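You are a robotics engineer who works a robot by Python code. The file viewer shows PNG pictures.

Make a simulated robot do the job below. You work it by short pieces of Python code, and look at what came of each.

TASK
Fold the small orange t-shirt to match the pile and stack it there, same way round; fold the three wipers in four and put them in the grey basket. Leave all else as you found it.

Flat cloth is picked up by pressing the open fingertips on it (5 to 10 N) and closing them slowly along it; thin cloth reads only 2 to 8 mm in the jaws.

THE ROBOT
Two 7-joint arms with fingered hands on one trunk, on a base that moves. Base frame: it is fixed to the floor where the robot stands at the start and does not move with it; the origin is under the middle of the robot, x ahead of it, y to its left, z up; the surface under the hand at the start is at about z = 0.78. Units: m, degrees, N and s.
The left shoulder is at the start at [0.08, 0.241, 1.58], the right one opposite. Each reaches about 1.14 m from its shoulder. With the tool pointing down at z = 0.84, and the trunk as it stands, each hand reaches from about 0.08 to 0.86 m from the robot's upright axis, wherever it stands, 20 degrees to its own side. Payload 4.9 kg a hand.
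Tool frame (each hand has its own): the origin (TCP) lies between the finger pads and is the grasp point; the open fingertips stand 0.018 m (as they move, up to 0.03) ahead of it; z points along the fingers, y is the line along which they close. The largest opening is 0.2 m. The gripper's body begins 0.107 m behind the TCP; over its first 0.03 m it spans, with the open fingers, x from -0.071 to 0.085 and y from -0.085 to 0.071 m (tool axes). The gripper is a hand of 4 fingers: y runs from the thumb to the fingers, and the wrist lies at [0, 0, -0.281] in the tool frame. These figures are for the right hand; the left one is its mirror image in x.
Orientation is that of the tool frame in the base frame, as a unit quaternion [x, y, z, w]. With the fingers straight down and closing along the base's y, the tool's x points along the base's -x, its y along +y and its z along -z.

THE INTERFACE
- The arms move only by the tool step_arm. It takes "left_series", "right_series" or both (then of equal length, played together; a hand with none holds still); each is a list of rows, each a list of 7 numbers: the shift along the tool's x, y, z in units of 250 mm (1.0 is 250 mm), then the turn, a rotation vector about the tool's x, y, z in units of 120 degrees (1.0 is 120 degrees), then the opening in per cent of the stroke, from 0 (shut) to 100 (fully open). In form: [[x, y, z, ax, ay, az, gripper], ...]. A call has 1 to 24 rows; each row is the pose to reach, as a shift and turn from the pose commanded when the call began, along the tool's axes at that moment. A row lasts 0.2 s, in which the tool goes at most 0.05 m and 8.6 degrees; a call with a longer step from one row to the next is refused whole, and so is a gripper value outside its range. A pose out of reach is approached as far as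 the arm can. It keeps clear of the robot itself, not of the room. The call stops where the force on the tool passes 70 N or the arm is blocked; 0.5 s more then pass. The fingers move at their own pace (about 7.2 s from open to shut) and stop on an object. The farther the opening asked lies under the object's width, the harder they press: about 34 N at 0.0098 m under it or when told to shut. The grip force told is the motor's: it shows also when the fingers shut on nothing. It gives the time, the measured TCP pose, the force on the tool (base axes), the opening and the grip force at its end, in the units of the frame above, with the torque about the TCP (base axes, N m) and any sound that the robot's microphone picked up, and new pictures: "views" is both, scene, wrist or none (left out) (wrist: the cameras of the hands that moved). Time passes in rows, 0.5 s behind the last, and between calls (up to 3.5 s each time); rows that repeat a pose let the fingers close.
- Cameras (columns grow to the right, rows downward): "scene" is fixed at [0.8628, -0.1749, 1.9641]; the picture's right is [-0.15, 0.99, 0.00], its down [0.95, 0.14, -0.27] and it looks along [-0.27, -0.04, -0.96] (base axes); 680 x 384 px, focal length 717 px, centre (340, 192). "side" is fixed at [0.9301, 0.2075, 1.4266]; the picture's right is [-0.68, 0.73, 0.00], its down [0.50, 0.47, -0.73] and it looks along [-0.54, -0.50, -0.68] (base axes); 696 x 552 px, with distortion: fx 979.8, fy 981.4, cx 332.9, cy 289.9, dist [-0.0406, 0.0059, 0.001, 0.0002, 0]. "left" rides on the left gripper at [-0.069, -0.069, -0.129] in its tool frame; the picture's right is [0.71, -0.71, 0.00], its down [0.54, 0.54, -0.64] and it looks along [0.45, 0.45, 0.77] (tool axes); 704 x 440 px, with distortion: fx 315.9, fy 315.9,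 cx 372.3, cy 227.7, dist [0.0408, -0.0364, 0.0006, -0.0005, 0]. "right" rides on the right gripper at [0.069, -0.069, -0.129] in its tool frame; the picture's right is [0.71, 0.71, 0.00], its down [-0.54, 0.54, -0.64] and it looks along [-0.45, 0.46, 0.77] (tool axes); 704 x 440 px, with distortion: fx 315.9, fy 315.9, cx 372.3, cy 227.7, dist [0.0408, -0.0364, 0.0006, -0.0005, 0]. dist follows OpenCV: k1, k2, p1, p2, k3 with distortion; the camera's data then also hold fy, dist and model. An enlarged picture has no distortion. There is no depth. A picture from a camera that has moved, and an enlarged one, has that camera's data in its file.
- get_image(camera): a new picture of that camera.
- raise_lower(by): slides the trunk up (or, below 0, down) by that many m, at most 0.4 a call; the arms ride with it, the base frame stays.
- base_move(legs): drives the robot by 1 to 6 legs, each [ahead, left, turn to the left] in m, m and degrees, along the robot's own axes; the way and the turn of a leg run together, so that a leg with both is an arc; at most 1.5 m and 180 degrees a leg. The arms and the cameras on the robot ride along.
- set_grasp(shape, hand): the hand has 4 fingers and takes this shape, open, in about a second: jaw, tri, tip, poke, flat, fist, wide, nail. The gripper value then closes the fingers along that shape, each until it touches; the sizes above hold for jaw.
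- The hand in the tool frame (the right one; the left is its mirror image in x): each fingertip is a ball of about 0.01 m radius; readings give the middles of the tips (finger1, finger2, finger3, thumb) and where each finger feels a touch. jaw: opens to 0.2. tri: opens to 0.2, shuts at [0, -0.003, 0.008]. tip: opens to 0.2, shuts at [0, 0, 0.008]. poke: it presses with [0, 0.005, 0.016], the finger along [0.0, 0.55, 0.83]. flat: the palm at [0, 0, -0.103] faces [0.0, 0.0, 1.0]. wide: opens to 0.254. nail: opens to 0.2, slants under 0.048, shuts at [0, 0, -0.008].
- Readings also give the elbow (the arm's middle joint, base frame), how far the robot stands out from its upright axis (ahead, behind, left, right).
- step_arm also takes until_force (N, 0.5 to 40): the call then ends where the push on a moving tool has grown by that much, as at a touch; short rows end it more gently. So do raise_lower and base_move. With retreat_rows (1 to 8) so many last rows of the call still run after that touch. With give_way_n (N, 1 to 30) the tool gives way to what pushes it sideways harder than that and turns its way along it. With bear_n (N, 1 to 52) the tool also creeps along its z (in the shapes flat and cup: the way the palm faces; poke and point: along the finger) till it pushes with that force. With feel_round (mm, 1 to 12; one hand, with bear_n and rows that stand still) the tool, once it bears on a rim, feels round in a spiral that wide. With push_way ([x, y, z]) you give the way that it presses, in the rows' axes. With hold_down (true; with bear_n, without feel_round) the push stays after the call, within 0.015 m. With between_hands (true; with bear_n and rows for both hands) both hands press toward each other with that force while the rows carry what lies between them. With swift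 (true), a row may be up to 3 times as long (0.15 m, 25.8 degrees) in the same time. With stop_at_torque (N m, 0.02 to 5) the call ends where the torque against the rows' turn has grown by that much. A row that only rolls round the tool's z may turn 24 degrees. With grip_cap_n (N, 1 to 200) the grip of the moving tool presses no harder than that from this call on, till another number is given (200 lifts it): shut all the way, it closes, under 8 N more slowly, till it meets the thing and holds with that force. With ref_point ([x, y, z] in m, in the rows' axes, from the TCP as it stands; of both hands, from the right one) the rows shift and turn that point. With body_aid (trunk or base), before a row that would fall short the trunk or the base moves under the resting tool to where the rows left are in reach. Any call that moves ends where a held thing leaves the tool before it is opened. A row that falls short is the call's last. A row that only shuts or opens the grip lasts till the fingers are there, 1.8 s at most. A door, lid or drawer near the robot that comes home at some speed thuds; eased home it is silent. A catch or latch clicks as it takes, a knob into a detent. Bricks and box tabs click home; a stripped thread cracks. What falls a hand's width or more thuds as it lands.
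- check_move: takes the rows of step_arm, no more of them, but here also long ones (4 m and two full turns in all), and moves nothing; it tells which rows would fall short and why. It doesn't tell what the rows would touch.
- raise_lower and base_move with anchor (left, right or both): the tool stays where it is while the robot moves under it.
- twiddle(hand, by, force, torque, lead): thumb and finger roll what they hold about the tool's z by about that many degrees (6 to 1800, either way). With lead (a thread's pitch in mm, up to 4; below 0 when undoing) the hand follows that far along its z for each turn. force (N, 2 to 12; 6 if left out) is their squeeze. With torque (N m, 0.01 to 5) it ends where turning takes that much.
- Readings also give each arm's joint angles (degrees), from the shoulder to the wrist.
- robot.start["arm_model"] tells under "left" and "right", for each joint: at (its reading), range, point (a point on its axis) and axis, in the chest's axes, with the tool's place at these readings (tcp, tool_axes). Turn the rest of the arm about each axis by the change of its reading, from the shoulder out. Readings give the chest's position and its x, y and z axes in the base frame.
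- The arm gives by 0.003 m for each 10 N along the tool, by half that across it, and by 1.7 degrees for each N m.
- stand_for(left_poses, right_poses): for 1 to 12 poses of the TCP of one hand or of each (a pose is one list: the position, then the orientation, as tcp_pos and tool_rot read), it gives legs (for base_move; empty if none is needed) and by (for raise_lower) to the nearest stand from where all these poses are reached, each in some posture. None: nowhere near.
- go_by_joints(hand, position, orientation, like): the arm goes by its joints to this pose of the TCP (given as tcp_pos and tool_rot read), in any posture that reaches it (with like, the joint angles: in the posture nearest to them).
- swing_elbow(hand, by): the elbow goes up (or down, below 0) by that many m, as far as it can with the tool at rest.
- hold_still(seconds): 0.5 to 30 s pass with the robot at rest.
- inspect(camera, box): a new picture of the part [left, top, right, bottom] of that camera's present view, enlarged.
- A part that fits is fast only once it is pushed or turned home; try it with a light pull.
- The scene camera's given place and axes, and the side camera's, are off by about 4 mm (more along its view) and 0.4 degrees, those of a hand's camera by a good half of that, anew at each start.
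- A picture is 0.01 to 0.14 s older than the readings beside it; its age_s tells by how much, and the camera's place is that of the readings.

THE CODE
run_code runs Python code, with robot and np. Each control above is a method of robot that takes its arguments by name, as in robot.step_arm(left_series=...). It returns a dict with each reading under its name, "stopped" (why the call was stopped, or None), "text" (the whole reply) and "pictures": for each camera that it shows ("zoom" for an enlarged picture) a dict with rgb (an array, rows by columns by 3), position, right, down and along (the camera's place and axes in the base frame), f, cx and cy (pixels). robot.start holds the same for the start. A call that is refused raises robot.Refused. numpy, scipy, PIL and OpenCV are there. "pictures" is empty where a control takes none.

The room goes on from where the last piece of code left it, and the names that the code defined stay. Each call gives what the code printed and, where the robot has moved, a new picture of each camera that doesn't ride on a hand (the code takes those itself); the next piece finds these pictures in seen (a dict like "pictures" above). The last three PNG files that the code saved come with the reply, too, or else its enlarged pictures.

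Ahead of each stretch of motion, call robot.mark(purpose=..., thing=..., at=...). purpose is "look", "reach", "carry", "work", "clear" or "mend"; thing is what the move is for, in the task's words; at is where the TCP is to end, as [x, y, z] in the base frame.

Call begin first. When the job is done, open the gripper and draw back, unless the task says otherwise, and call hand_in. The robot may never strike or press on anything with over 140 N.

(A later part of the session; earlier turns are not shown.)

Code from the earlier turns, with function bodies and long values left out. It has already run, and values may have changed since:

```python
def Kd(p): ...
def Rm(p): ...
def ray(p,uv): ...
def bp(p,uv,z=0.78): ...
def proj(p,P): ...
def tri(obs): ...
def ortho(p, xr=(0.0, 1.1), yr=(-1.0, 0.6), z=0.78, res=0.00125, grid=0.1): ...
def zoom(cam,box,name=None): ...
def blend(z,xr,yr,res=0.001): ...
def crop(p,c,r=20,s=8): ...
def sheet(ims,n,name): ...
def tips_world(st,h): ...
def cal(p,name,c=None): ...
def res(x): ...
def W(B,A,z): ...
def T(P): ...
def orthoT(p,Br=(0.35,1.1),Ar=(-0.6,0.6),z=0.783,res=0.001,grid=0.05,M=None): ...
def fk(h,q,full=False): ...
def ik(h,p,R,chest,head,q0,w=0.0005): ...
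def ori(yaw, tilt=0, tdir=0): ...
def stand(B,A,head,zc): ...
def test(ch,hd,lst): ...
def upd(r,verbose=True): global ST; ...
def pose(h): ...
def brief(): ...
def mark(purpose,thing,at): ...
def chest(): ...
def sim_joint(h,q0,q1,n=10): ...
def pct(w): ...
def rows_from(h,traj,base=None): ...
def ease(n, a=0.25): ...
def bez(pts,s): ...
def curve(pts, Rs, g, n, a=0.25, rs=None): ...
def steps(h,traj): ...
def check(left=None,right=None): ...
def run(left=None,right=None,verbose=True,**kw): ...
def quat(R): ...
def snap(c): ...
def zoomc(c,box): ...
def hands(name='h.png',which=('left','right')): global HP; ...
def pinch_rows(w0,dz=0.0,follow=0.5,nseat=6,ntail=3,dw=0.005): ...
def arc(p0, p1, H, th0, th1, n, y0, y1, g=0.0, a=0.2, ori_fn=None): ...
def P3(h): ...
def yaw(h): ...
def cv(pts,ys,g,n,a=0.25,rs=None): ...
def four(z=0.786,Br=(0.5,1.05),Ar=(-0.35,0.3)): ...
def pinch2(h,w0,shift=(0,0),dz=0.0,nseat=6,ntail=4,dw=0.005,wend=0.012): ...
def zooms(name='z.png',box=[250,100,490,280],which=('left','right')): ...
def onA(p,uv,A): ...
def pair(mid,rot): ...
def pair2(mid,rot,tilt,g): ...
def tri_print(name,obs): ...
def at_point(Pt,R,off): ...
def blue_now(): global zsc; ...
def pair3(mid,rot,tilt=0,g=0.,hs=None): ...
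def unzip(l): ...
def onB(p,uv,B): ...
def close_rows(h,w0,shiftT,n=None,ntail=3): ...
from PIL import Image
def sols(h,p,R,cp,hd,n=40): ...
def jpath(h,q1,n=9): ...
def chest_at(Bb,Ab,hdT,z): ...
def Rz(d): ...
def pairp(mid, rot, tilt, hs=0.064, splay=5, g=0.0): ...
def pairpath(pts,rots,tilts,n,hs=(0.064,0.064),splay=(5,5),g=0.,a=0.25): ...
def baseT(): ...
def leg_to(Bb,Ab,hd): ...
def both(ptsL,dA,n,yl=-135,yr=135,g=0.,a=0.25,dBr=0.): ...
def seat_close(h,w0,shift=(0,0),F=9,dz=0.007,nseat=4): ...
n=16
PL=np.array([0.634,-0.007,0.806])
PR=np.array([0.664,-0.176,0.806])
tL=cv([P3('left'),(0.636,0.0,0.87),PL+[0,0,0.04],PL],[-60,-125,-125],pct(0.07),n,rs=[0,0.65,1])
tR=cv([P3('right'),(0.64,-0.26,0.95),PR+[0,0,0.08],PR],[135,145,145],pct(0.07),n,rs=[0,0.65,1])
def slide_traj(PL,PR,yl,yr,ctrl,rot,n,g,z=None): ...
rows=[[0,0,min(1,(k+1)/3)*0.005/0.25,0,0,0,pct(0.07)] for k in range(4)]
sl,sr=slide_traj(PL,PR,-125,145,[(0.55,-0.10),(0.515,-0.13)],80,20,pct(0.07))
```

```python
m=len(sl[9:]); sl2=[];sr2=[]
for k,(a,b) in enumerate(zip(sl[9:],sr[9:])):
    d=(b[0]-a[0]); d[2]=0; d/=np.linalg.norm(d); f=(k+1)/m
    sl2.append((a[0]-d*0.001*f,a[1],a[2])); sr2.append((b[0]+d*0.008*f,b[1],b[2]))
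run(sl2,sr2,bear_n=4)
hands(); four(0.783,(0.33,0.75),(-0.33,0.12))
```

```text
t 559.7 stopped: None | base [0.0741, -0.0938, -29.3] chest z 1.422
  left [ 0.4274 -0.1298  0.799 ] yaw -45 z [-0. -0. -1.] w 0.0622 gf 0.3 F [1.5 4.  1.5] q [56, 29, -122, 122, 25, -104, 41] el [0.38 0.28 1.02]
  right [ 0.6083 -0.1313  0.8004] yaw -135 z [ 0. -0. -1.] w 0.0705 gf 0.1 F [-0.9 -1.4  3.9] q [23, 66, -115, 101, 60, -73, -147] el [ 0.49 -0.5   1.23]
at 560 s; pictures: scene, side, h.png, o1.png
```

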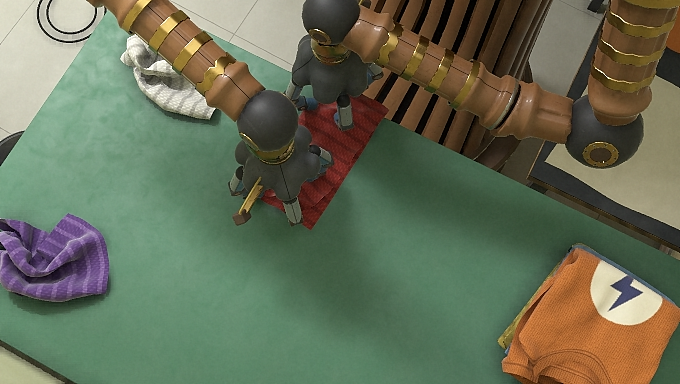

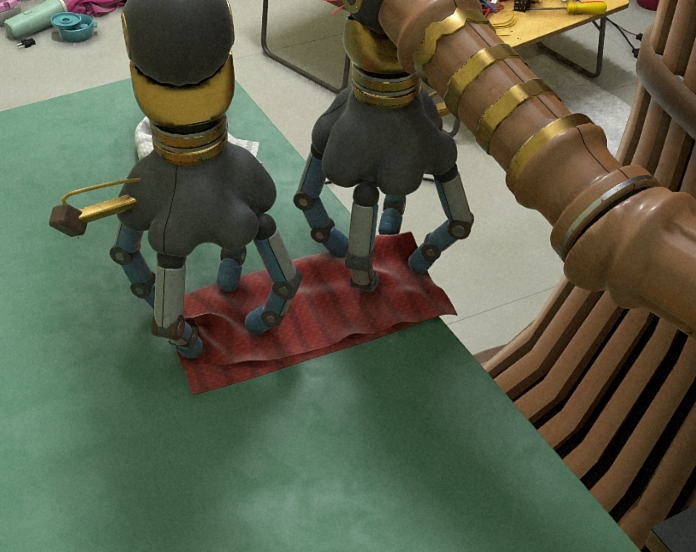

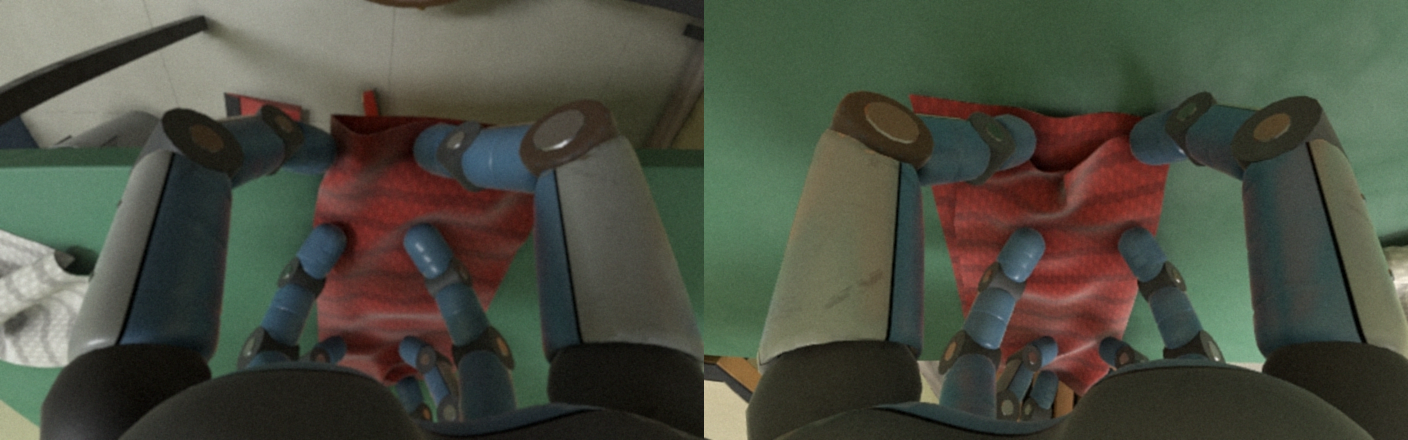

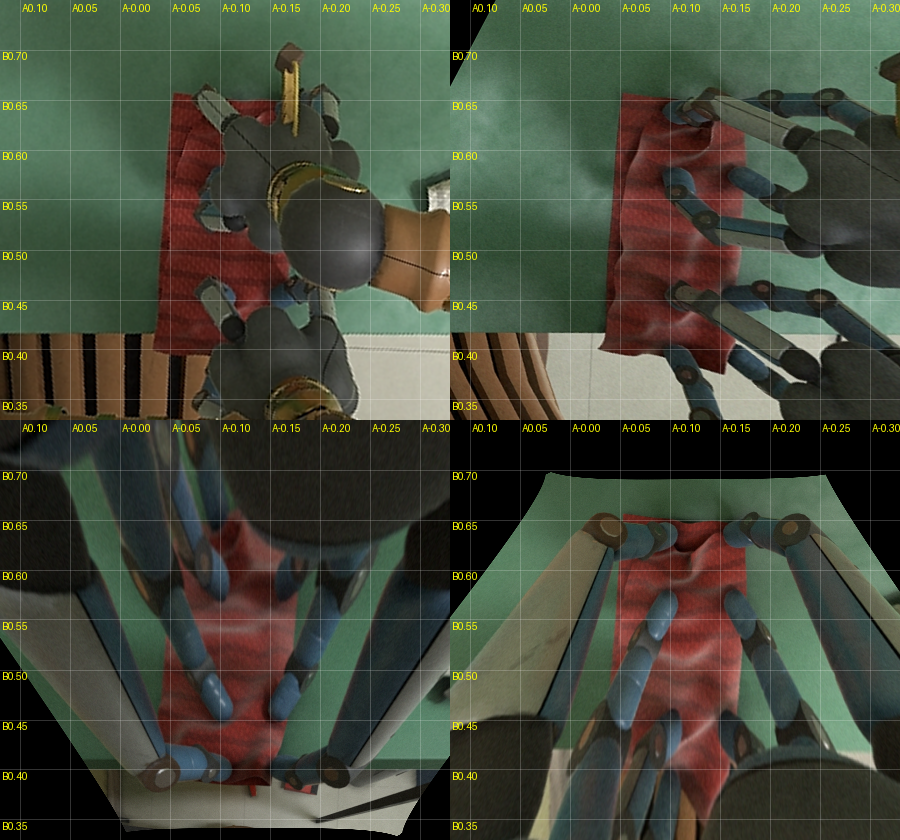

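```python
pl=P3('left'); pr=P3('right')
tL=cv([pl,pl+[-0.016,0,0]],[-45,-45],pct(0.07),4); tR=cv([pr,pr+[-0.016,0,0]],[-135,-135],pct(0.07),4)
run(tL,tR,verbose=False)
mark('clear','red wiper',W(0.41,-0.10,0.90))
n=14
tL=cv([P3('left'),(0.412,-0.13,0.87),(0.45,-0.06,0.90)],[-45,-45,-120],pct(0.075),n,rs=[0,0.2,1])
tR=cv([P3('right'),(0.592,-0.135,0.90),(0.62,-0.30,0.96),(0.62,-0.42,0.97)],[-135,-135,150],pct(0.06),n,rs=[0,0.2,1])
r=check(tL,tR)
if 'every row' in r['text'] and steps('left',tL)[1]<8.6 and steps('right',tR)[1]<8.6: run(tL,tR)
RL=ori(-145,70,170)
for Bb in(-0.15,-0.2,-0.25,-0.3):
    c_,h_=chest_at(Bb,-0.065,-10,1.42); out=[]
    for tg,R_ in(((0.33,-0.10,0.775),RL),((0.40,-0.10,0.785),RL),((0.50,-0.10,0.90),ori(-140,30,170))):
        q,ep,er,el=ik('left',W(*tg),R_,c_,h_,np.array([50,45,-125,105,-30,-60,-30.])); out.append('%s %.3f'%(q.round().astype(int).tolist(),ep))
    print(Bb,*out)
z1=zoomc('side',[170,200,470,410]); Image.fromarray(z1['rgb']).save('z1.png')
```

```text
left max step (np.float64(0.012), np.float64(8.2))
right max step (np.float64(0.0315), np.float64(8.2))
every row is in reach
left fingertips at the last pose, as now bent (base frame): [[0.378, -0.169, 0.89], [0.374, -0.233, 0.891], [0.437, -0.238, 0.89], [0.44, -0.174, 0.89]]
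right fingertips at the last pose, as now bent (base frame): [[0.414, -0.629, 0.96], [0.419, -0.565, 0.96], [0.483, -0.57, 0.96], [0.478, -0.634, 0.96]]
t 565.4 stopped: None | base [0.0741, -0.0938, -29.3] chest z 1.4226
  left [ 0.4506 -0.0595  0.8976] yaw -120 z [ 0.  0. -1.] w 0.0759 gf 0.0 F [ 1.3  0.2 -0.2] q [44, 61, -120, 136, 49, -92, -11] el [0.56 0.34 1.19]
  right [ 0.6189 -0.4211  0.9681] yaw 150 z [-0.  0. -1.] w 0.0607 gf 0.1 F [-0.7 -0.4 -0.3] q [60, 74, -102, 117, 70, -86, -102] el [ 0.31 -0.7   1.29]
-0.15 [33, 42, -144, 102, -36, -101, -17] 0.011 [53, 40, -143, 102, -47, -82, -27] 0.000 [43, 58, -107, 114, 25, -83, -52] 0.000
-0.2 [45, 42, -144, 101, -43, -88, -22] 0.001 [52, 41, -137, 99, -45, -76, -28] 0.000 [41, 60, -105, 108, 28, -78, -55] 0.000
-0.25 [52, 40, -140, 99, -46, -78, -26] 0.000 [50, 41, -132, 95, -43, -71, -28] 0.000 [39, 62, -102, 100, 32, -74, -58] 0.000
-0.3 [50, 40, -134, 95, -45, -73, -27] 0.000 [47, 42, -126, 90, -41, -66, -28] 0.000 [36, 63, -99, 92, 35, -70, -63] 0.000
at 565 s; pictures: scene, side, z1.png
```

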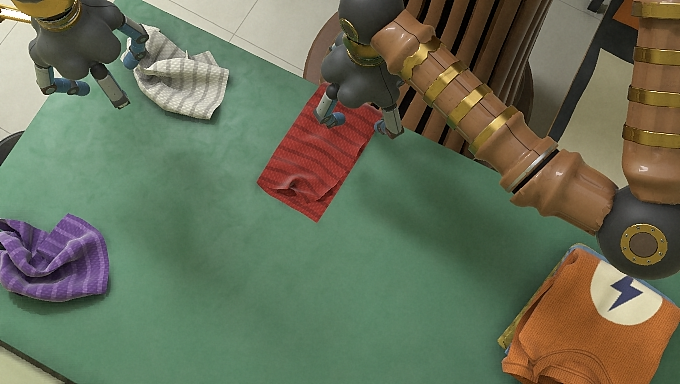

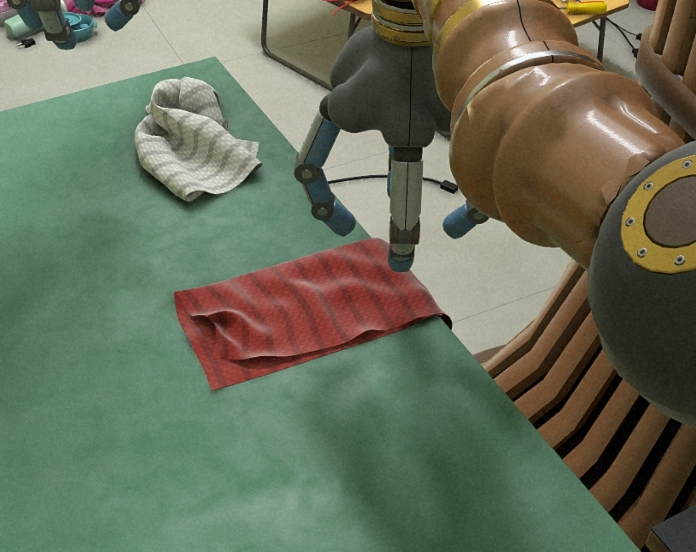

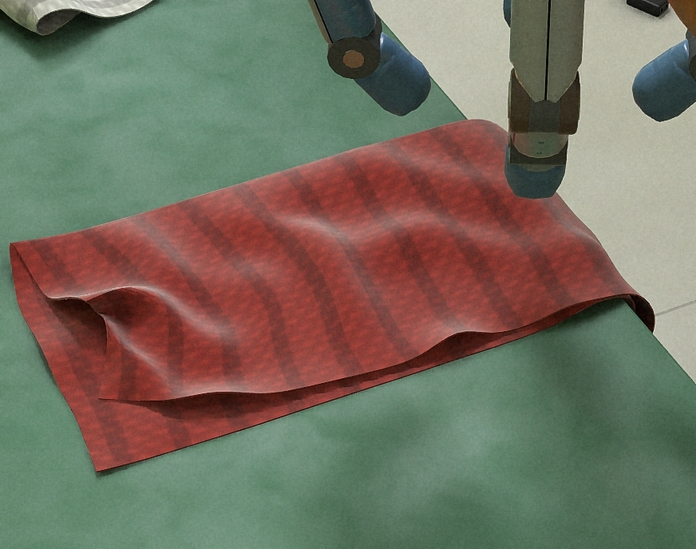

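```python
mark('reach','red wiper (overhanging end)',W(0.34,-0.095,0.76))
r=upd(robot.base_move(legs=[leg_to(-0.25,-0.068,-8)]),False); print(baseT())
n=20; RL=ori(-145,72,170)
tL=cv([P3('left'),(0.20,-0.06,0.86),(0.28,-0.085,0.765),(0.345,-0.093,0.765)],[pose('left')[1],RL],pct(0.08),n)
r=check(tL)
if 'every row' in r['text']: run(tL)
hands(which=('left',))
z1=zoomc('side',[300,200,560,400]); z2=zoomc('left',[260,20,520,330]); z3=zoomc('scene',[280,40,440,150])
sheet([Image.fromarray(x['rgb']) for x in(z1,z2,z3)],2,'z1.png')
```

```text
[-0.25607251 -0.06628009 -7.4       ]
left max step (np.float64(0.0174), np.float64(4.7))
every row is in reach
left fingertips at the last pose, as now bent (base frame): [[0.31, -0.17, 0.731], [0.278, -0.228, 0.731], [0.295, -0.239, 0.795], [0.328, -0.18, 0.794]]
t 572.7 stopped: None | base [-0.2636, 0.0207, -26.3] chest z 1.4228
  left [ 0.345  -0.0931  0.7648] yaw -117 z [ 0.94 -0.17 -0.31] w 0.0811 gf 0.1 F [-1.5  2.5 -0.3] q [24, 54, -145, 95, -30, -91, -4] el [0.19 0.24 1.14]
  right [ 0.2838 -0.4037  0.968 ] yaw 152 z [-0.  0. -1.] w 0.0607 gf 0.0 F [-0.3 -0.7 -1.3] q [60, 74, -102, 117, 70, -86, -102] el [-0.01 -0.7   1.29]
at 573 s; pictures: scene, side, h.png, z1.png
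```

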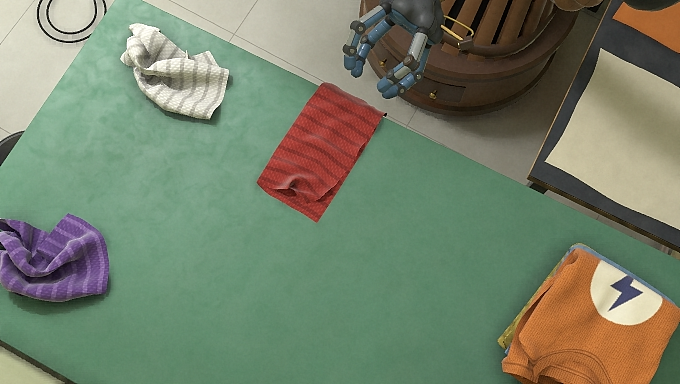

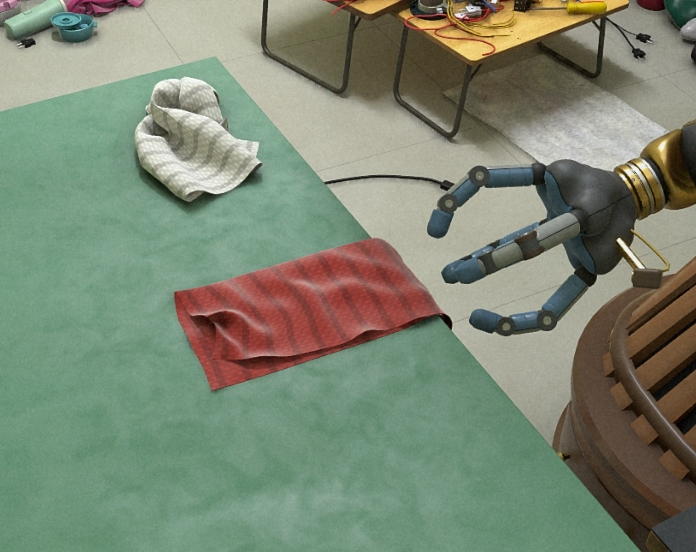

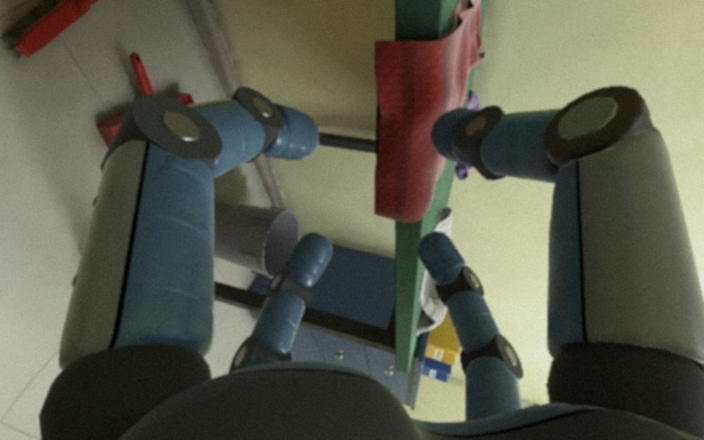

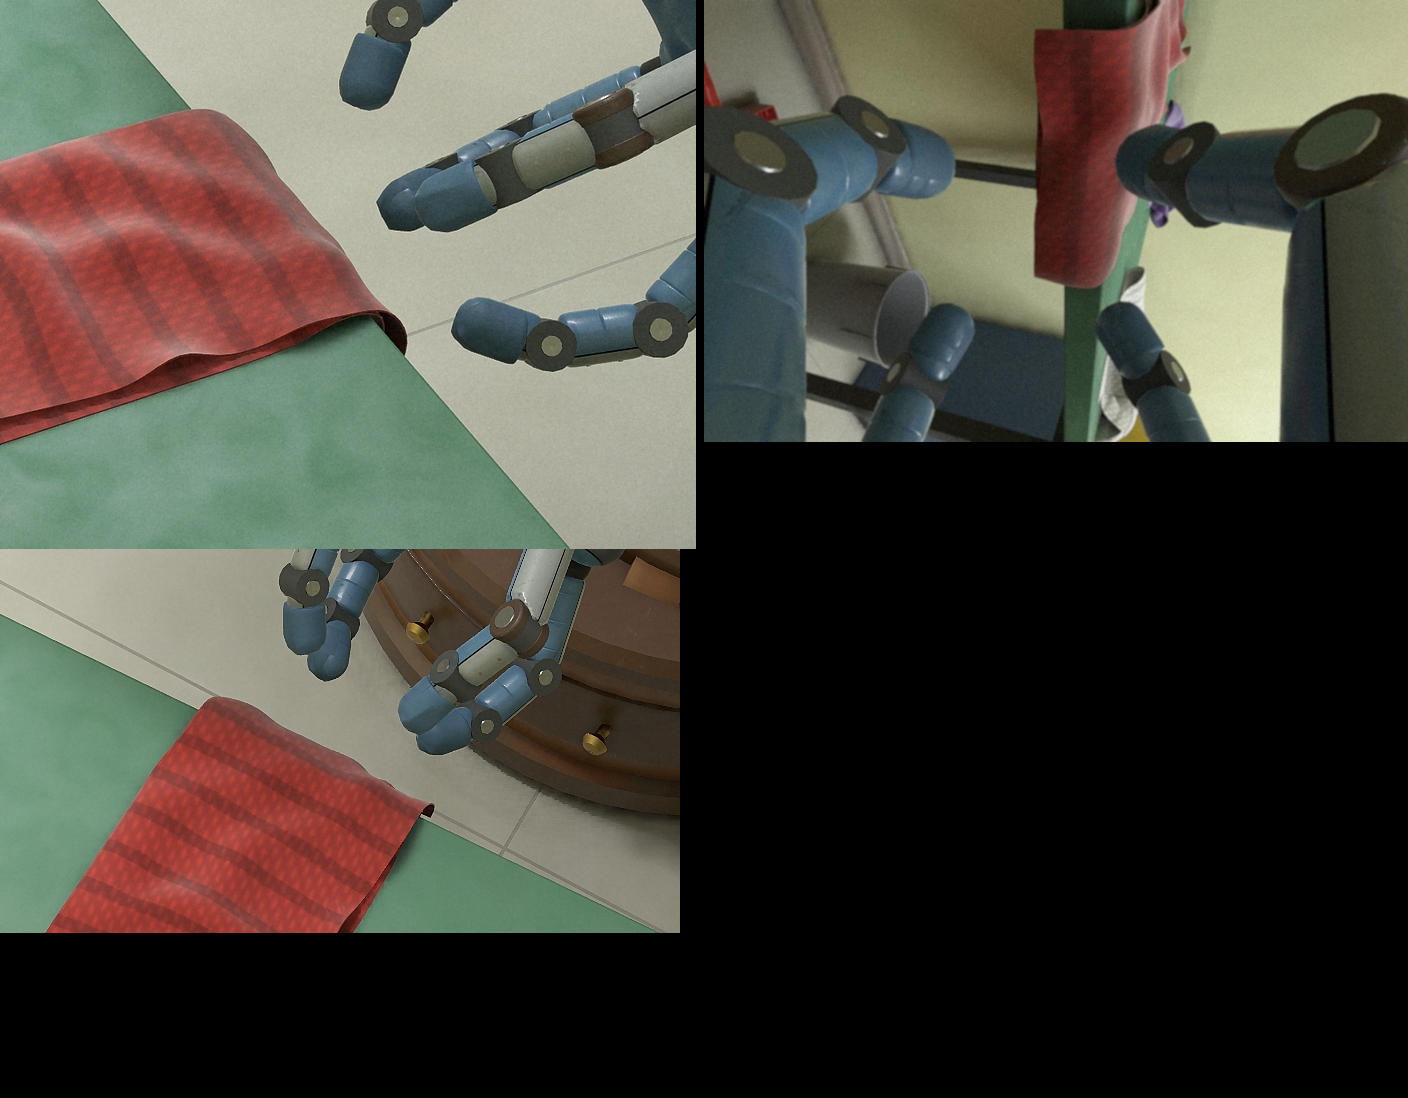

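```python
for uv in[(1036-704,30),(1036-704,150),(1035-704,275)]: print('end',onB(z2,uv,0.408).round(3))
for uv in[(1063-704,10),(1064-704,330),(1137-704,5)]: print('slab',onB(z2,uv,0.417).round(3))
RL=ori(-138,72,177)
def lowtip_to_tcp(R,w):
    t=np.array([R@np.array(v) for v in[(w/2+0.01,0,0.008),(0,w/2+0.01,0.008),(-w/2-0.01,0,0.008),(0,-w/2-0.01,0.008)]]); t=t[np.argsort(t[:,2])[:2]].mean(0); return T(t)
off=lowtip_to_tcp(RL,0.08); print(off)
def lt(b,z,A=-0.09): return np.array([b,A,z])-off
hook=cv([P3('left'),lt(0.39,0.724),lt(0.44,0.722),lt(0.43,0.743)],[pose('left')[1],RL,RL],pct(0.08),10)
hook+=cv([lt(0.43,0.743),lt(0.41,0.744),lt(0.402,0.752),lt(0.401,0.766)],[RL,RL],pct(0.08),7)
r=check(hook)
print([ (T(p)+off).round(3)[[0,2]].tolist() for p,_,_ in hook])
```

```text
end [ 0.408 -0.039  0.749]
end [ 0.408 -0.087  0.747]
end [ 0.408 -0.169  0.742]
slab [ 0.417 -0.036  0.756]
slab [ 0.417 -0.229  0.757]
slab [ 0.417 -0.033  0.782]
[-0.0033124   0.0001736  -0.03609706]
left max step (np.float64(0.0122), np.float64(1.7))
every row is in reach
left fingertips at the last pose, as now bent (base frame): [[0.363, -0.183, 0.767], [0.337, -0.249, 0.767], [0.357, -0.257, 0.834], [0.383, -0.191, 0.834]]
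[[0.346, 0.728], [0.355, 0.727], [0.367, 0.727], [0.379, 0.726], [0.392, 0.726], [0.404, 0.726], [0.416, 0.727], [0.427, 0.731], [0.431, 0.739], [0.43, 0.743], [0.427, 0.743], [0.42, 0.744], [0.413, 0.747], [0.407, 0.75], [0.403, 0.756], [0.401, 0.763], [0.401, 0.766]]
at 573 s; pictures: scene, side
```

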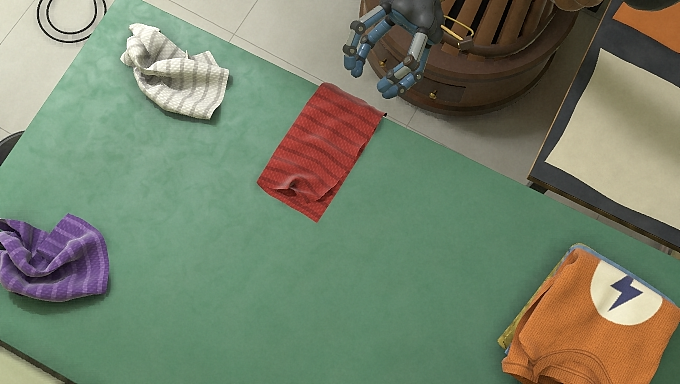

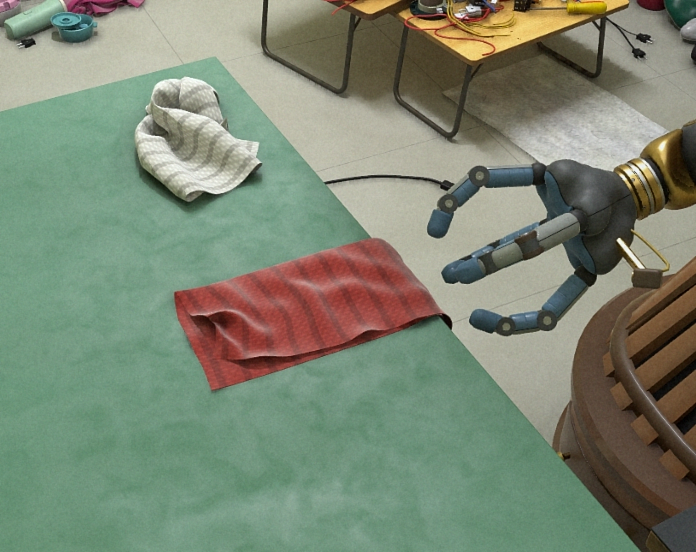

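```python
off=lowtip_to_tcp(RL,0.09)
def lt(b,z,A=-0.093): return np.array([b,A,z])-off
hook=cv([P3('left'),lt(0.39,0.729),lt(0.435,0.727),lt(0.427,0.741)],[pose('left')[1],RL,RL],pct(0.09),10)
hook+=cv([lt(0.427,0.741),lt(0.405,0.742),lt(0.400,0.750),lt(0.400,0.767)],[RL,RL],pct(0.09),7)
r=check(hook)
if 'every row' in r['text']: run(hook)
hands(which=('left',))
z1=zoomc('side',[300,180,560,400]); z2=zoomc('left',[240,20,520,330])
sheet([Image.fromarray(x['rgb']) for x in(z1,z2)],2,'z1.png')
```

```text
left max step (np.float64(0.0114), np.float64(1.7))
every row is in reach
left fingertips at the last pose, as now bent (base frame): [[0.362, -0.186, 0.771], [0.336, -0.252, 0.771], [0.356, -0.259, 0.838], [0.382, -0.194, 0.838]]
t 576.4 stopped: None | base [-0.2636, 0.0207, -26.3] chest z 1.4218
  left [ 0.4043 -0.0932  0.807 ] yaw -110 z [ 0.95 -0.05 -0.31] w 0.091 gf 0.1 F [-1.6  3.1 -0.4] q [25, 57, -137, 95, -23, -92, -8] el [0.21 0.24 1.15]
  right [ 0.2836 -0.4039  0.968 ] yaw 152 z [-0.    0.01 -1.  ] w 0.0607 gf 0.0 F [-0.3 -0.1 -1.2] q [60, 74, -102, 117, 70, -86, -102] el [-0.01 -0.7   1.29]
at 576 s; pictures: scene, side, h.png, z1.png
```

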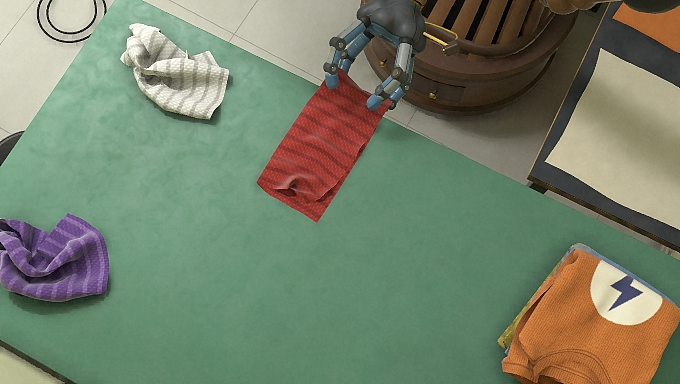

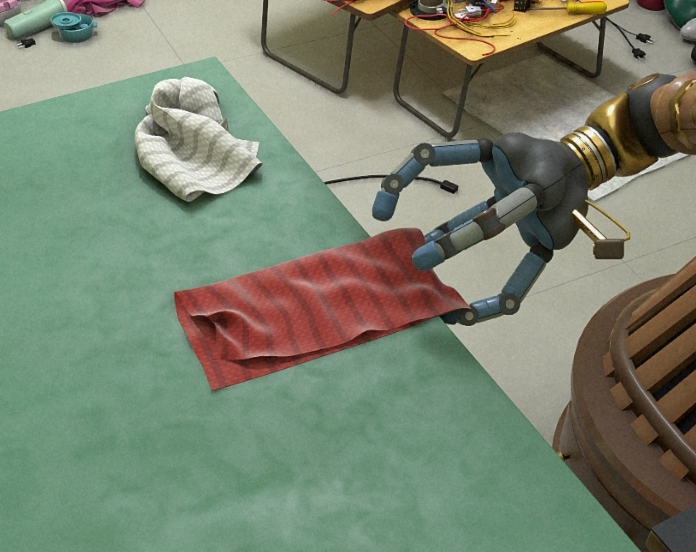

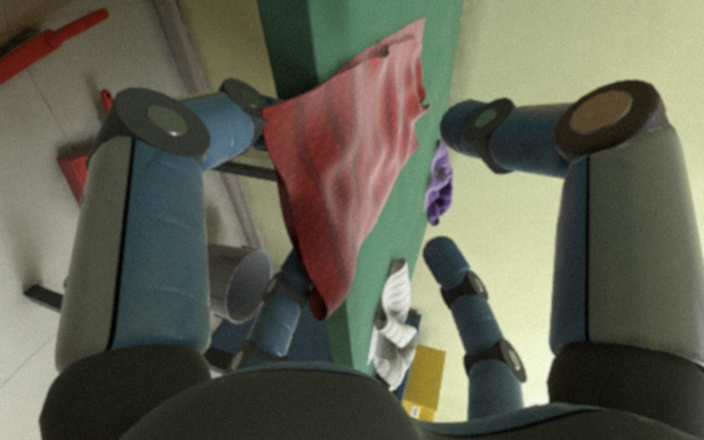

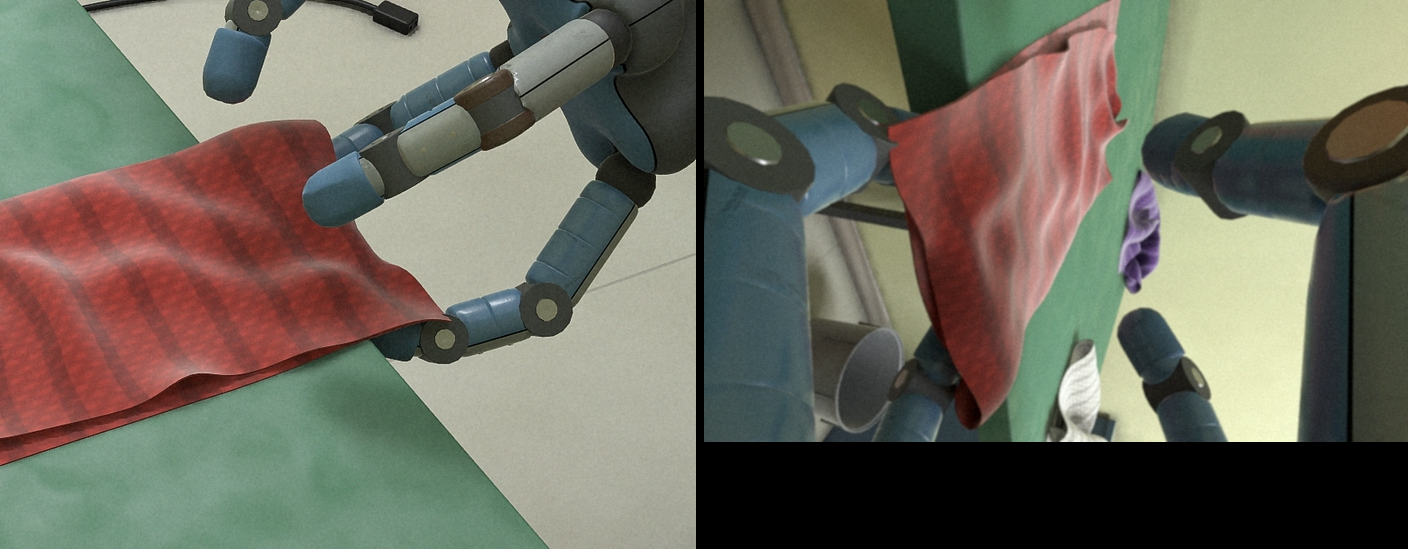

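```python
def edge_close(h,w0,shiftT,n=14):
    p,R=pose(h); out=[]
    for k in range(1,n+1):
        f=k/n; w=w0+(0.016-w0)*f; out.append((p+W(*shiftT)*f,R,pct(w)))
    return out+[(out[-1][0],R,0.)]*3
r=run(edge_close('left',0.09,(-0.003,0,-0.025)))
hands(which=('left',))
z1=zoomc('side',[300,180,560,400]); z2=zoomc('left',[240,20,520,330])
sheet([Image.fromarray(x['rgb']) for x in(z1,z2)],2,'z1.png')
```

```text
t 580.7 stopped: None | base [-0.2636, 0.0207, -26.3] chest z 1.4219
  left [ 0.4022 -0.0924  0.7842] yaw -110 z [ 0.95 -0.04 -0.3 ] w 0.0243 gf 25.2 F [-1.7  5.2  7.8] q [24, 54, -138, 91, -25, -91, -7] el [0.2  0.23 1.14]
  right [ 0.2836 -0.4039  0.9679] yaw 152 z [-0.    0.01 -1.  ] w 0.0607 gf 0.1 F [-0.4 -0.  -1.2] q [60, 74, -102, 117, 70, -86, -102] el [-0.01 -0.7   1.29]
at 581 s; pictures: scene, side, h.png, z1.png
```

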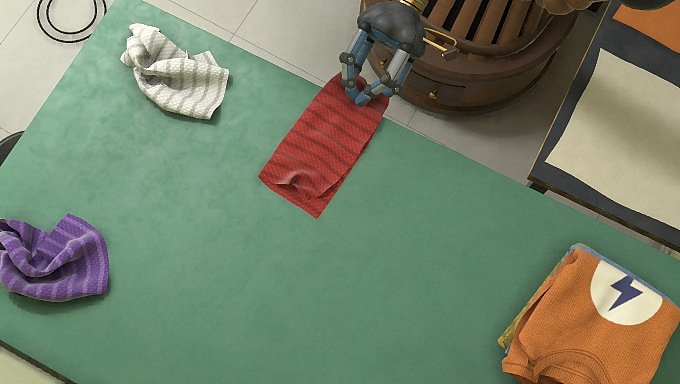

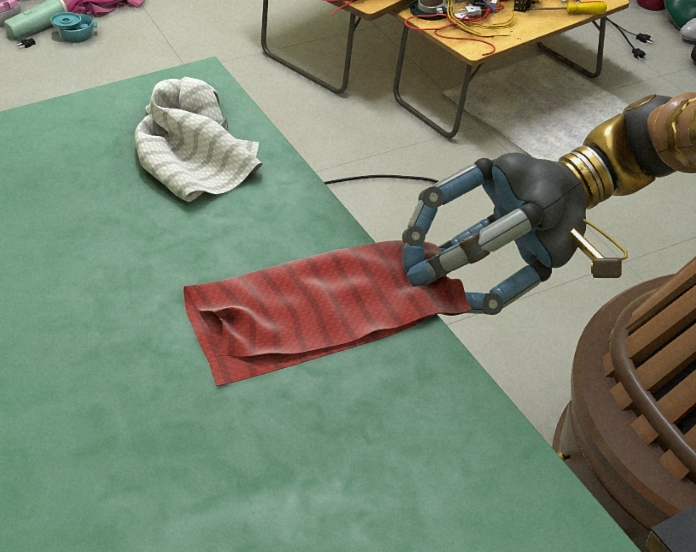

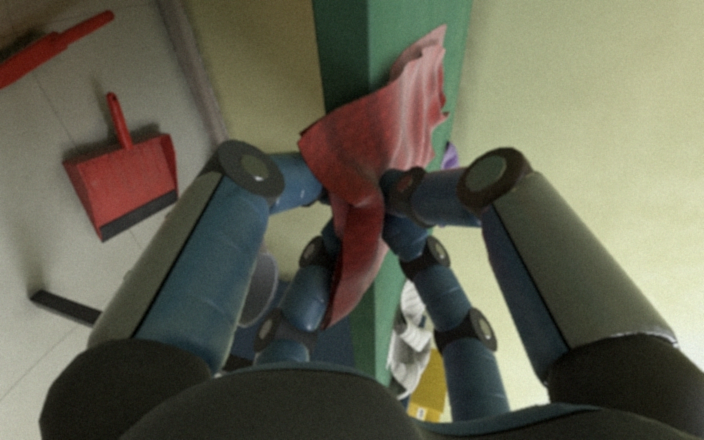

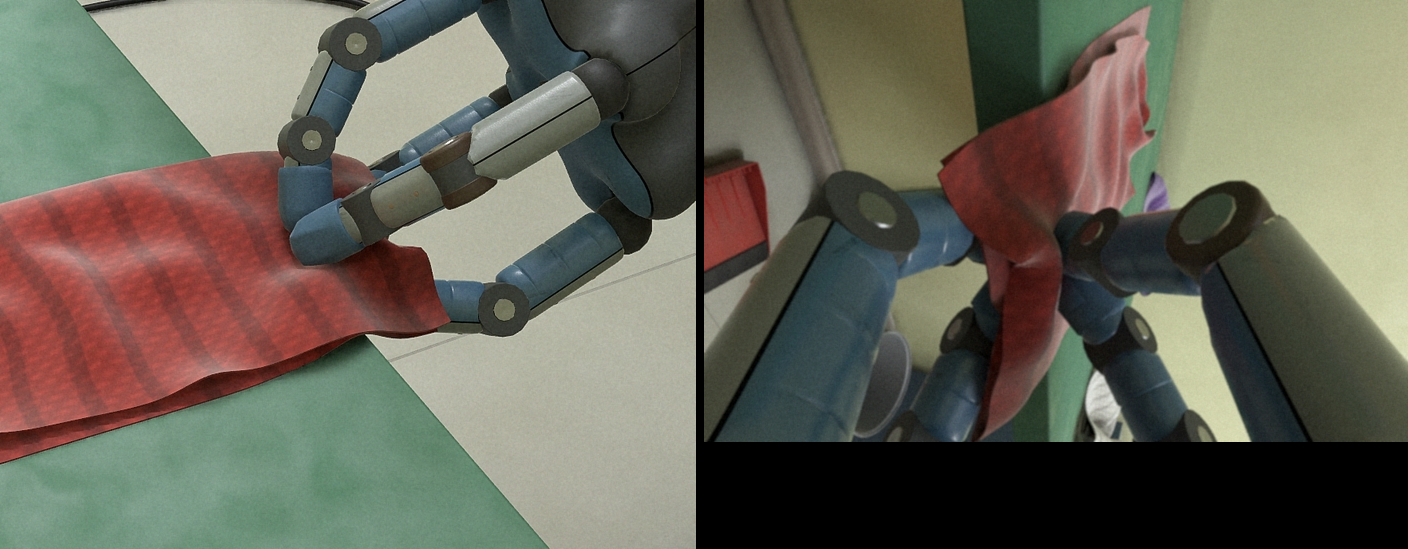

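```python
mark('work','red wiper (second fold)',W(0.39,-0.093,1.02))
tL=cv([P3('left'),(0.405,-0.093,0.86),(0.47,-0.093,0.97),(0.44,-0.093,1.03),(0.385,-0.093,1.025)],[pose('left')[1],ori(-136,45,179),ori(-135,25,180)],0.,20)
r=check(tL)
if 'every row' in r['text']: run(tL)
hands()
z1=zoomc('side',[300,0,640,380]); Image.fromarray(z1['rgb']).save('z1.png')
```

```text
left max step (np.float64(0.0169), np.float64(3.3))
every row is in reach
left fingertips at the last pose, as now bent (base frame): [[0.328, -0.2, 1.015], [0.323, -0.217, 1.018], [0.34, -0.222, 1.027], [0.345, -0.209, 1.023]]
t 585.3 stopped: None | base [-0.2636, 0.0207, -26.3] chest z 1.423
  left [ 0.3855 -0.0931  1.0227] yaw -133 z [ 0.42 -0.   -0.91] w 0.0145 gf 11.1 F [ 1.8  1.6 -0.2] q [34, 80, -103, 121, 49, -87, -37] el [0.27 0.32 1.33]
  right [ 0.284  -0.4039  0.9678] yaw 152 z [-0.  0. -1.] w 0.0607 gf 0.0 F [-0.3 -0.  -1. ] q [60, 74, -102, 117, 70, -86, -102] el [-0.01 -0.7   1.29]
at 587 s; pictures: scene, side, h.png, z1.png
```

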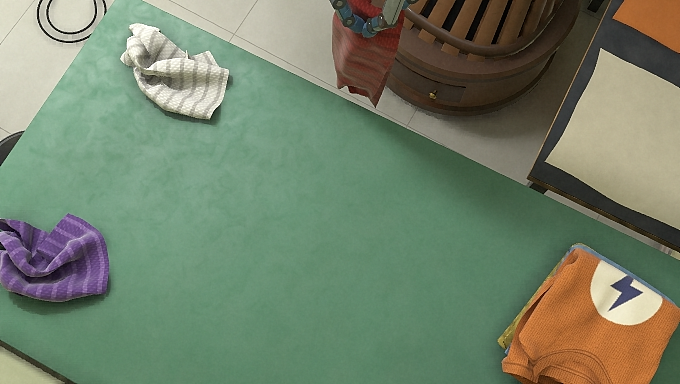

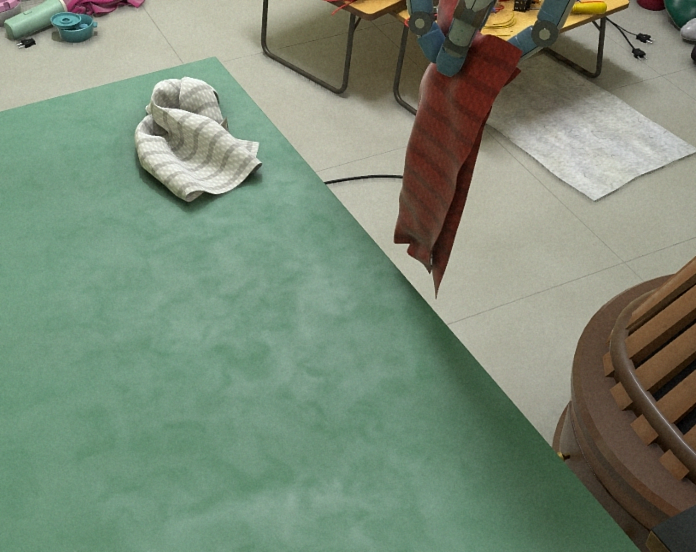

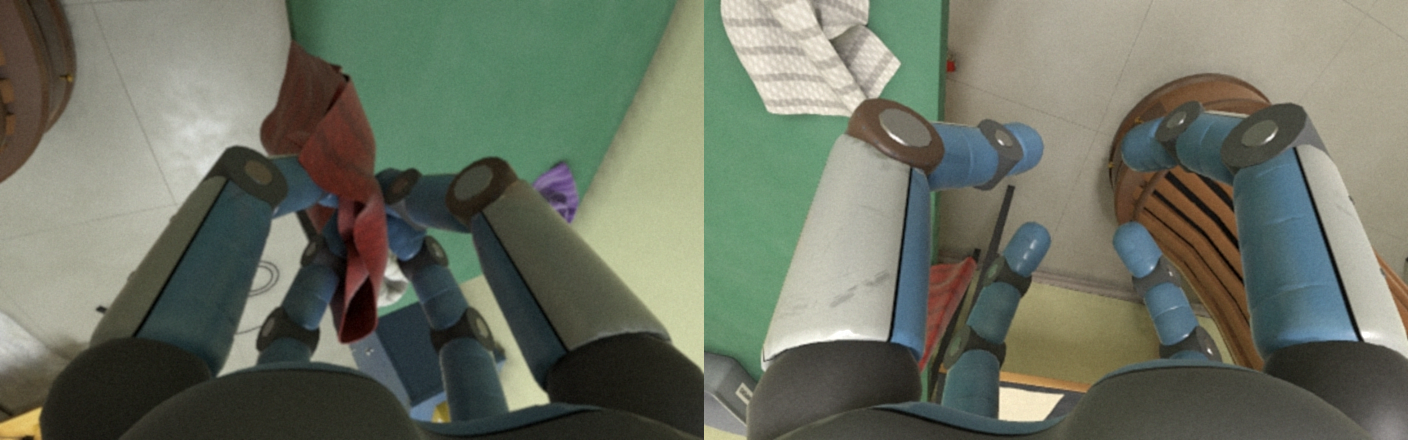

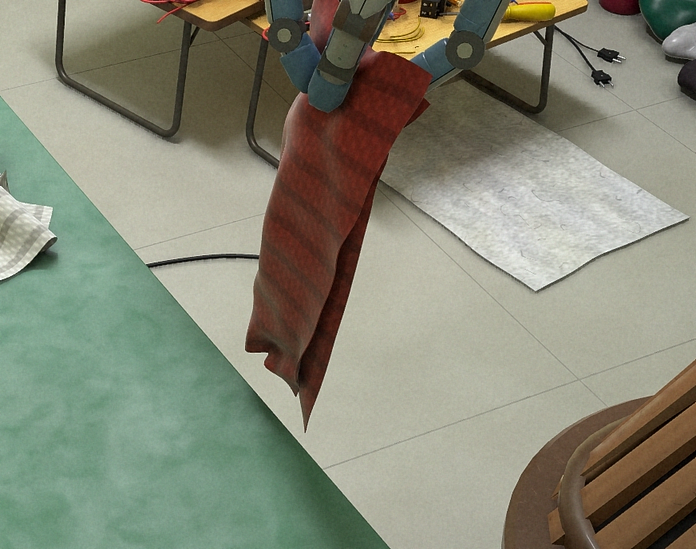

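```python
sd=snap('side'); sc=snap('scene')
for a,b,c in[((436,298),(376,107),(291,41)),((394,243),(338,88),None),((431,272),(367,97),(346,76))]:
    obs=[(sd,a),(sc,b)]+([(HP['left'],c)] if c else [])
    X,e=tri(obs); print(T(X).round(3),e)
```

```text
[ 0.407 -0.056  0.785] [array([-0.5, -0.8]), array([-0.9, -0.1]), array([-1.2, -2.6])]
[ 0.412 -0.128  0.8  ] [array([-0.1,  0. ]), array([ 0., -0.])]
[ 0.427 -0.065  0.84 ] [array([-14.4, -17.9]), array([-0. ,  4.5]), array([-17.3, -17.2])]
at 587 s; pictures: none, as the robot has not moved
```

```python
tL=cv([P3('left'),(0.35,-0.093,1.0),(0.335,-0.093,0.90),(0.40,-0.093,0.885),(0.48,-0.093,0.905),(0.528,-0.093,0.915)],[pose('left')[1],ori(-135,12,180),ori(-135,3,180)],0.,20)
tL+=cv([(0.528,-0.093,0.915),(0.53,-0.093,0.90),(0.505,-0.093,0.885)],[ori(-135,3,180),ori(-135,18,180)],0.,5)
r=check(tL)
if 'every row' in r['text']: run(tL)
hands()
z1=zoomc('side',[200,120,540,400]); z2=zoomc('left',[200,0,520,260]); z3=zoomc('scene',[270,50,430,190]); z4=zoomc('right',[130,200,330,400])
sheet([Image.fromarray(x['rgb']) for x in(z1,z2,z3,z4)],2,'z1.png')
```

```text
left max step (np.float64(0.0163), np.float64(3.7))
every row is in reach
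left fingertips at the last pose, as now bent (base frame): [[0.44, -0.239, 0.876], [0.436, -0.257, 0.878], [0.454, -0.264, 0.885], [0.456, -0.249, 0.881]]
t 592.6 stopped: None | base [-0.2636, 0.0207, -26.3] chest z 1.4217
  left [ 0.5051 -0.0927  0.8853] yaw -133 z [ 0.31  0.   -0.95] w 0.0145 gf 11.5 F [1.2 0.2 0.7] q [29, 73, -107, 90, 54, -70, -55] el [0.27 0.28 1.28]
  right [ 0.2839 -0.4039  0.9679] yaw 152 z [-0.  0. -1.] w 0.0607 gf 0.1 F [-1.4 -0.6 -0.7] q [61, 74, -102, 117, 70, -86, -102] el [-0.01 -0.7   1.29]
at 593 s; pictures: scene, side, h.png, z1.png
```

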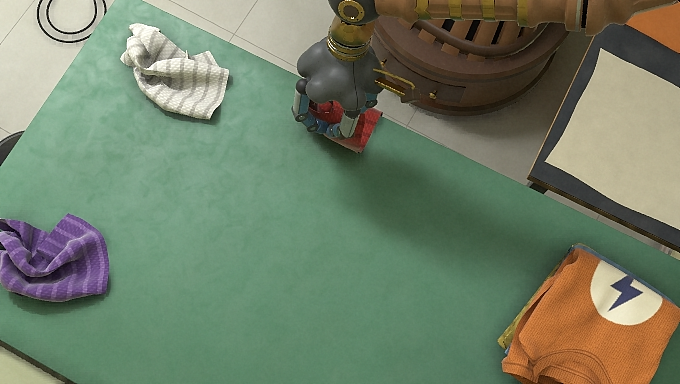

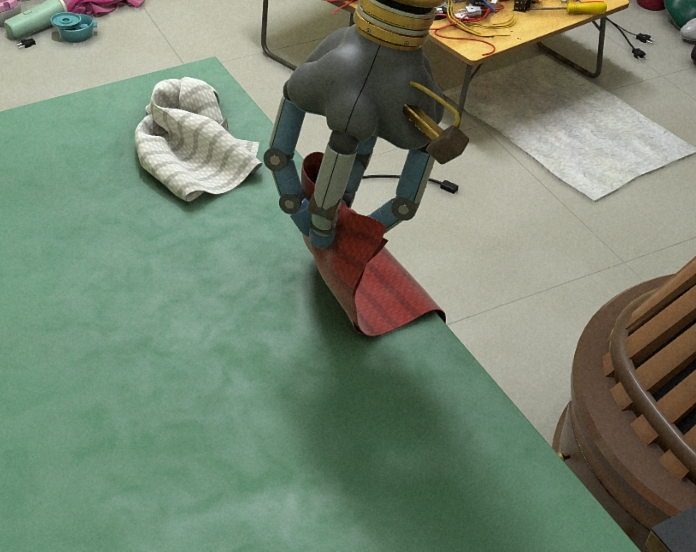

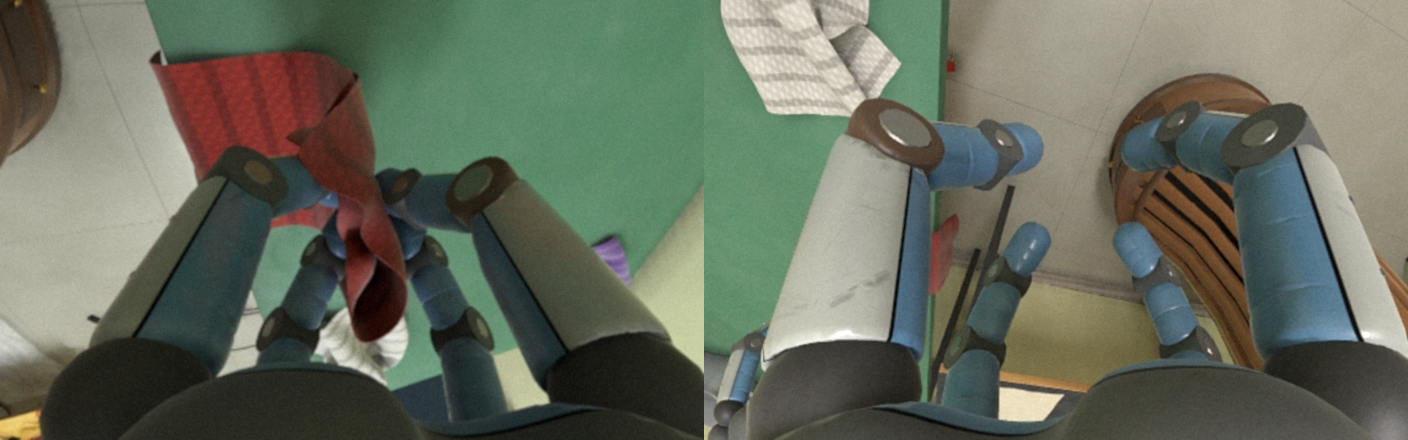

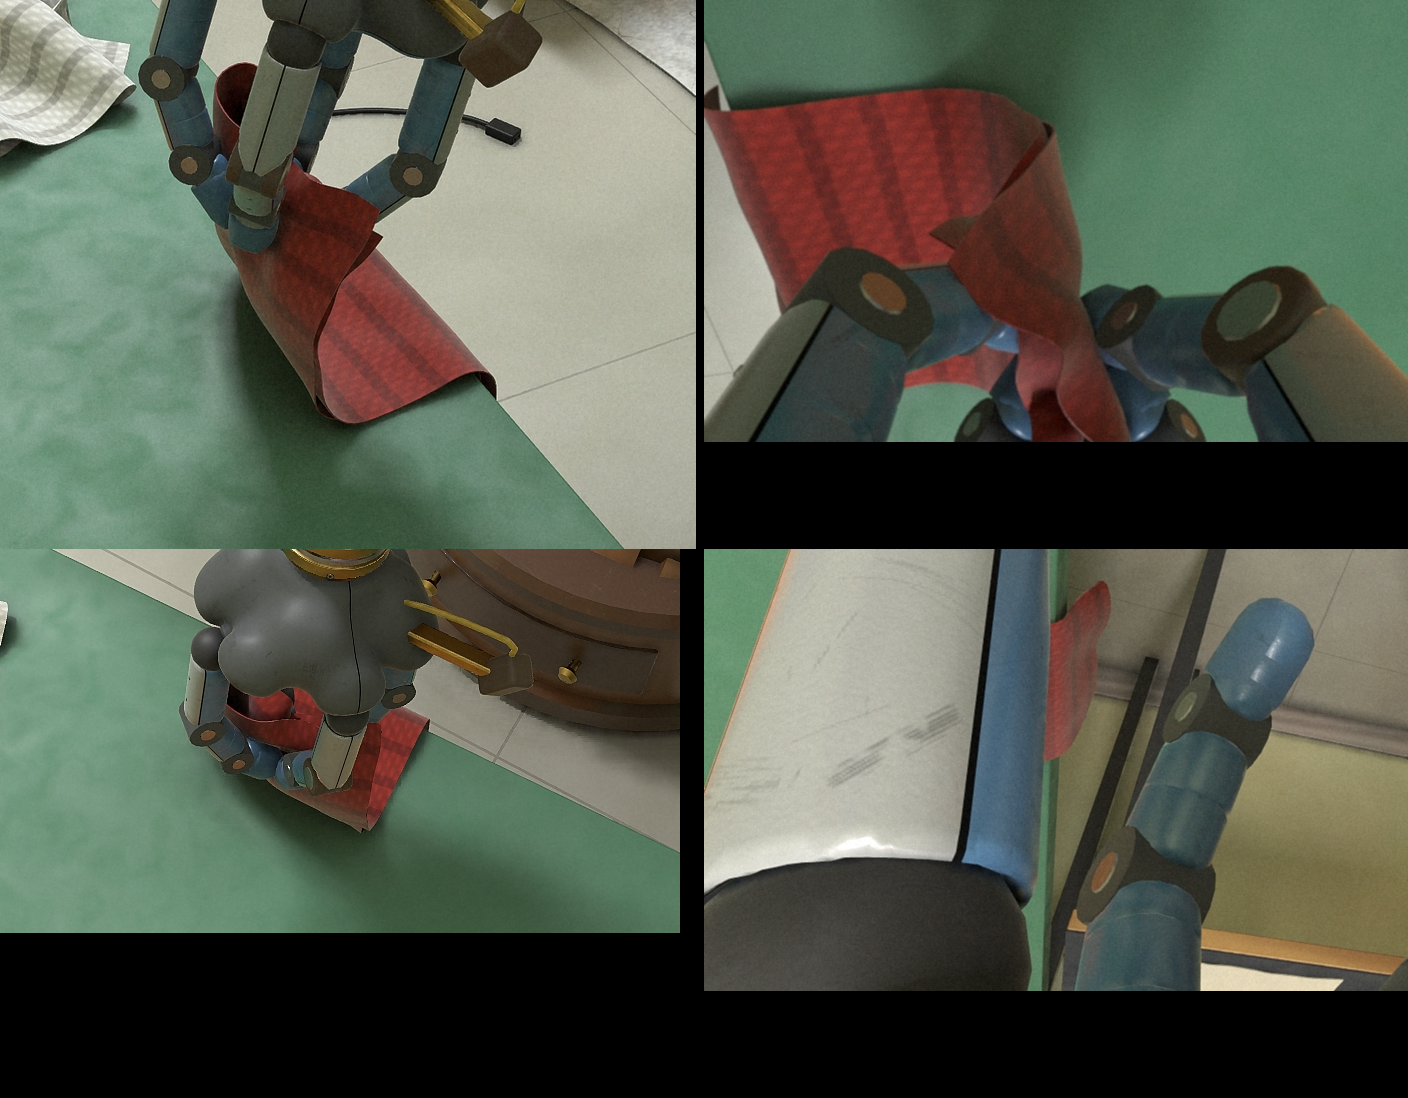

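```python
for uv in[(399,33),(392,165),(346,72),(340,208)]: print(onB(z4,uv,0.410).round(3))
for uv in[(345,422),(478,375)]: print('side',T(bp(z1,uv,0.783)).round(3))
print('left cam right edge',T(bp(HP['left'],(290,226),0.782)).round(3),'left edge',T(bp(HP['left'],(230,56),0.782)).round(3))
```

```text
[ 0.41  -0.12   0.676]
[0.41  0.059 0.658]
[ 0.41  -0.188  0.795]
[ 0.41  -0.065  0.799]
side [ 0.488 -0.043  0.783]
side [ 0.416 -0.041  0.783]
left cam right edge [ 0.462 -0.175  0.782] left edge [ 0.45  -0.041  0.782]
at 593 s; pictures: none, as the robot has not moved
```

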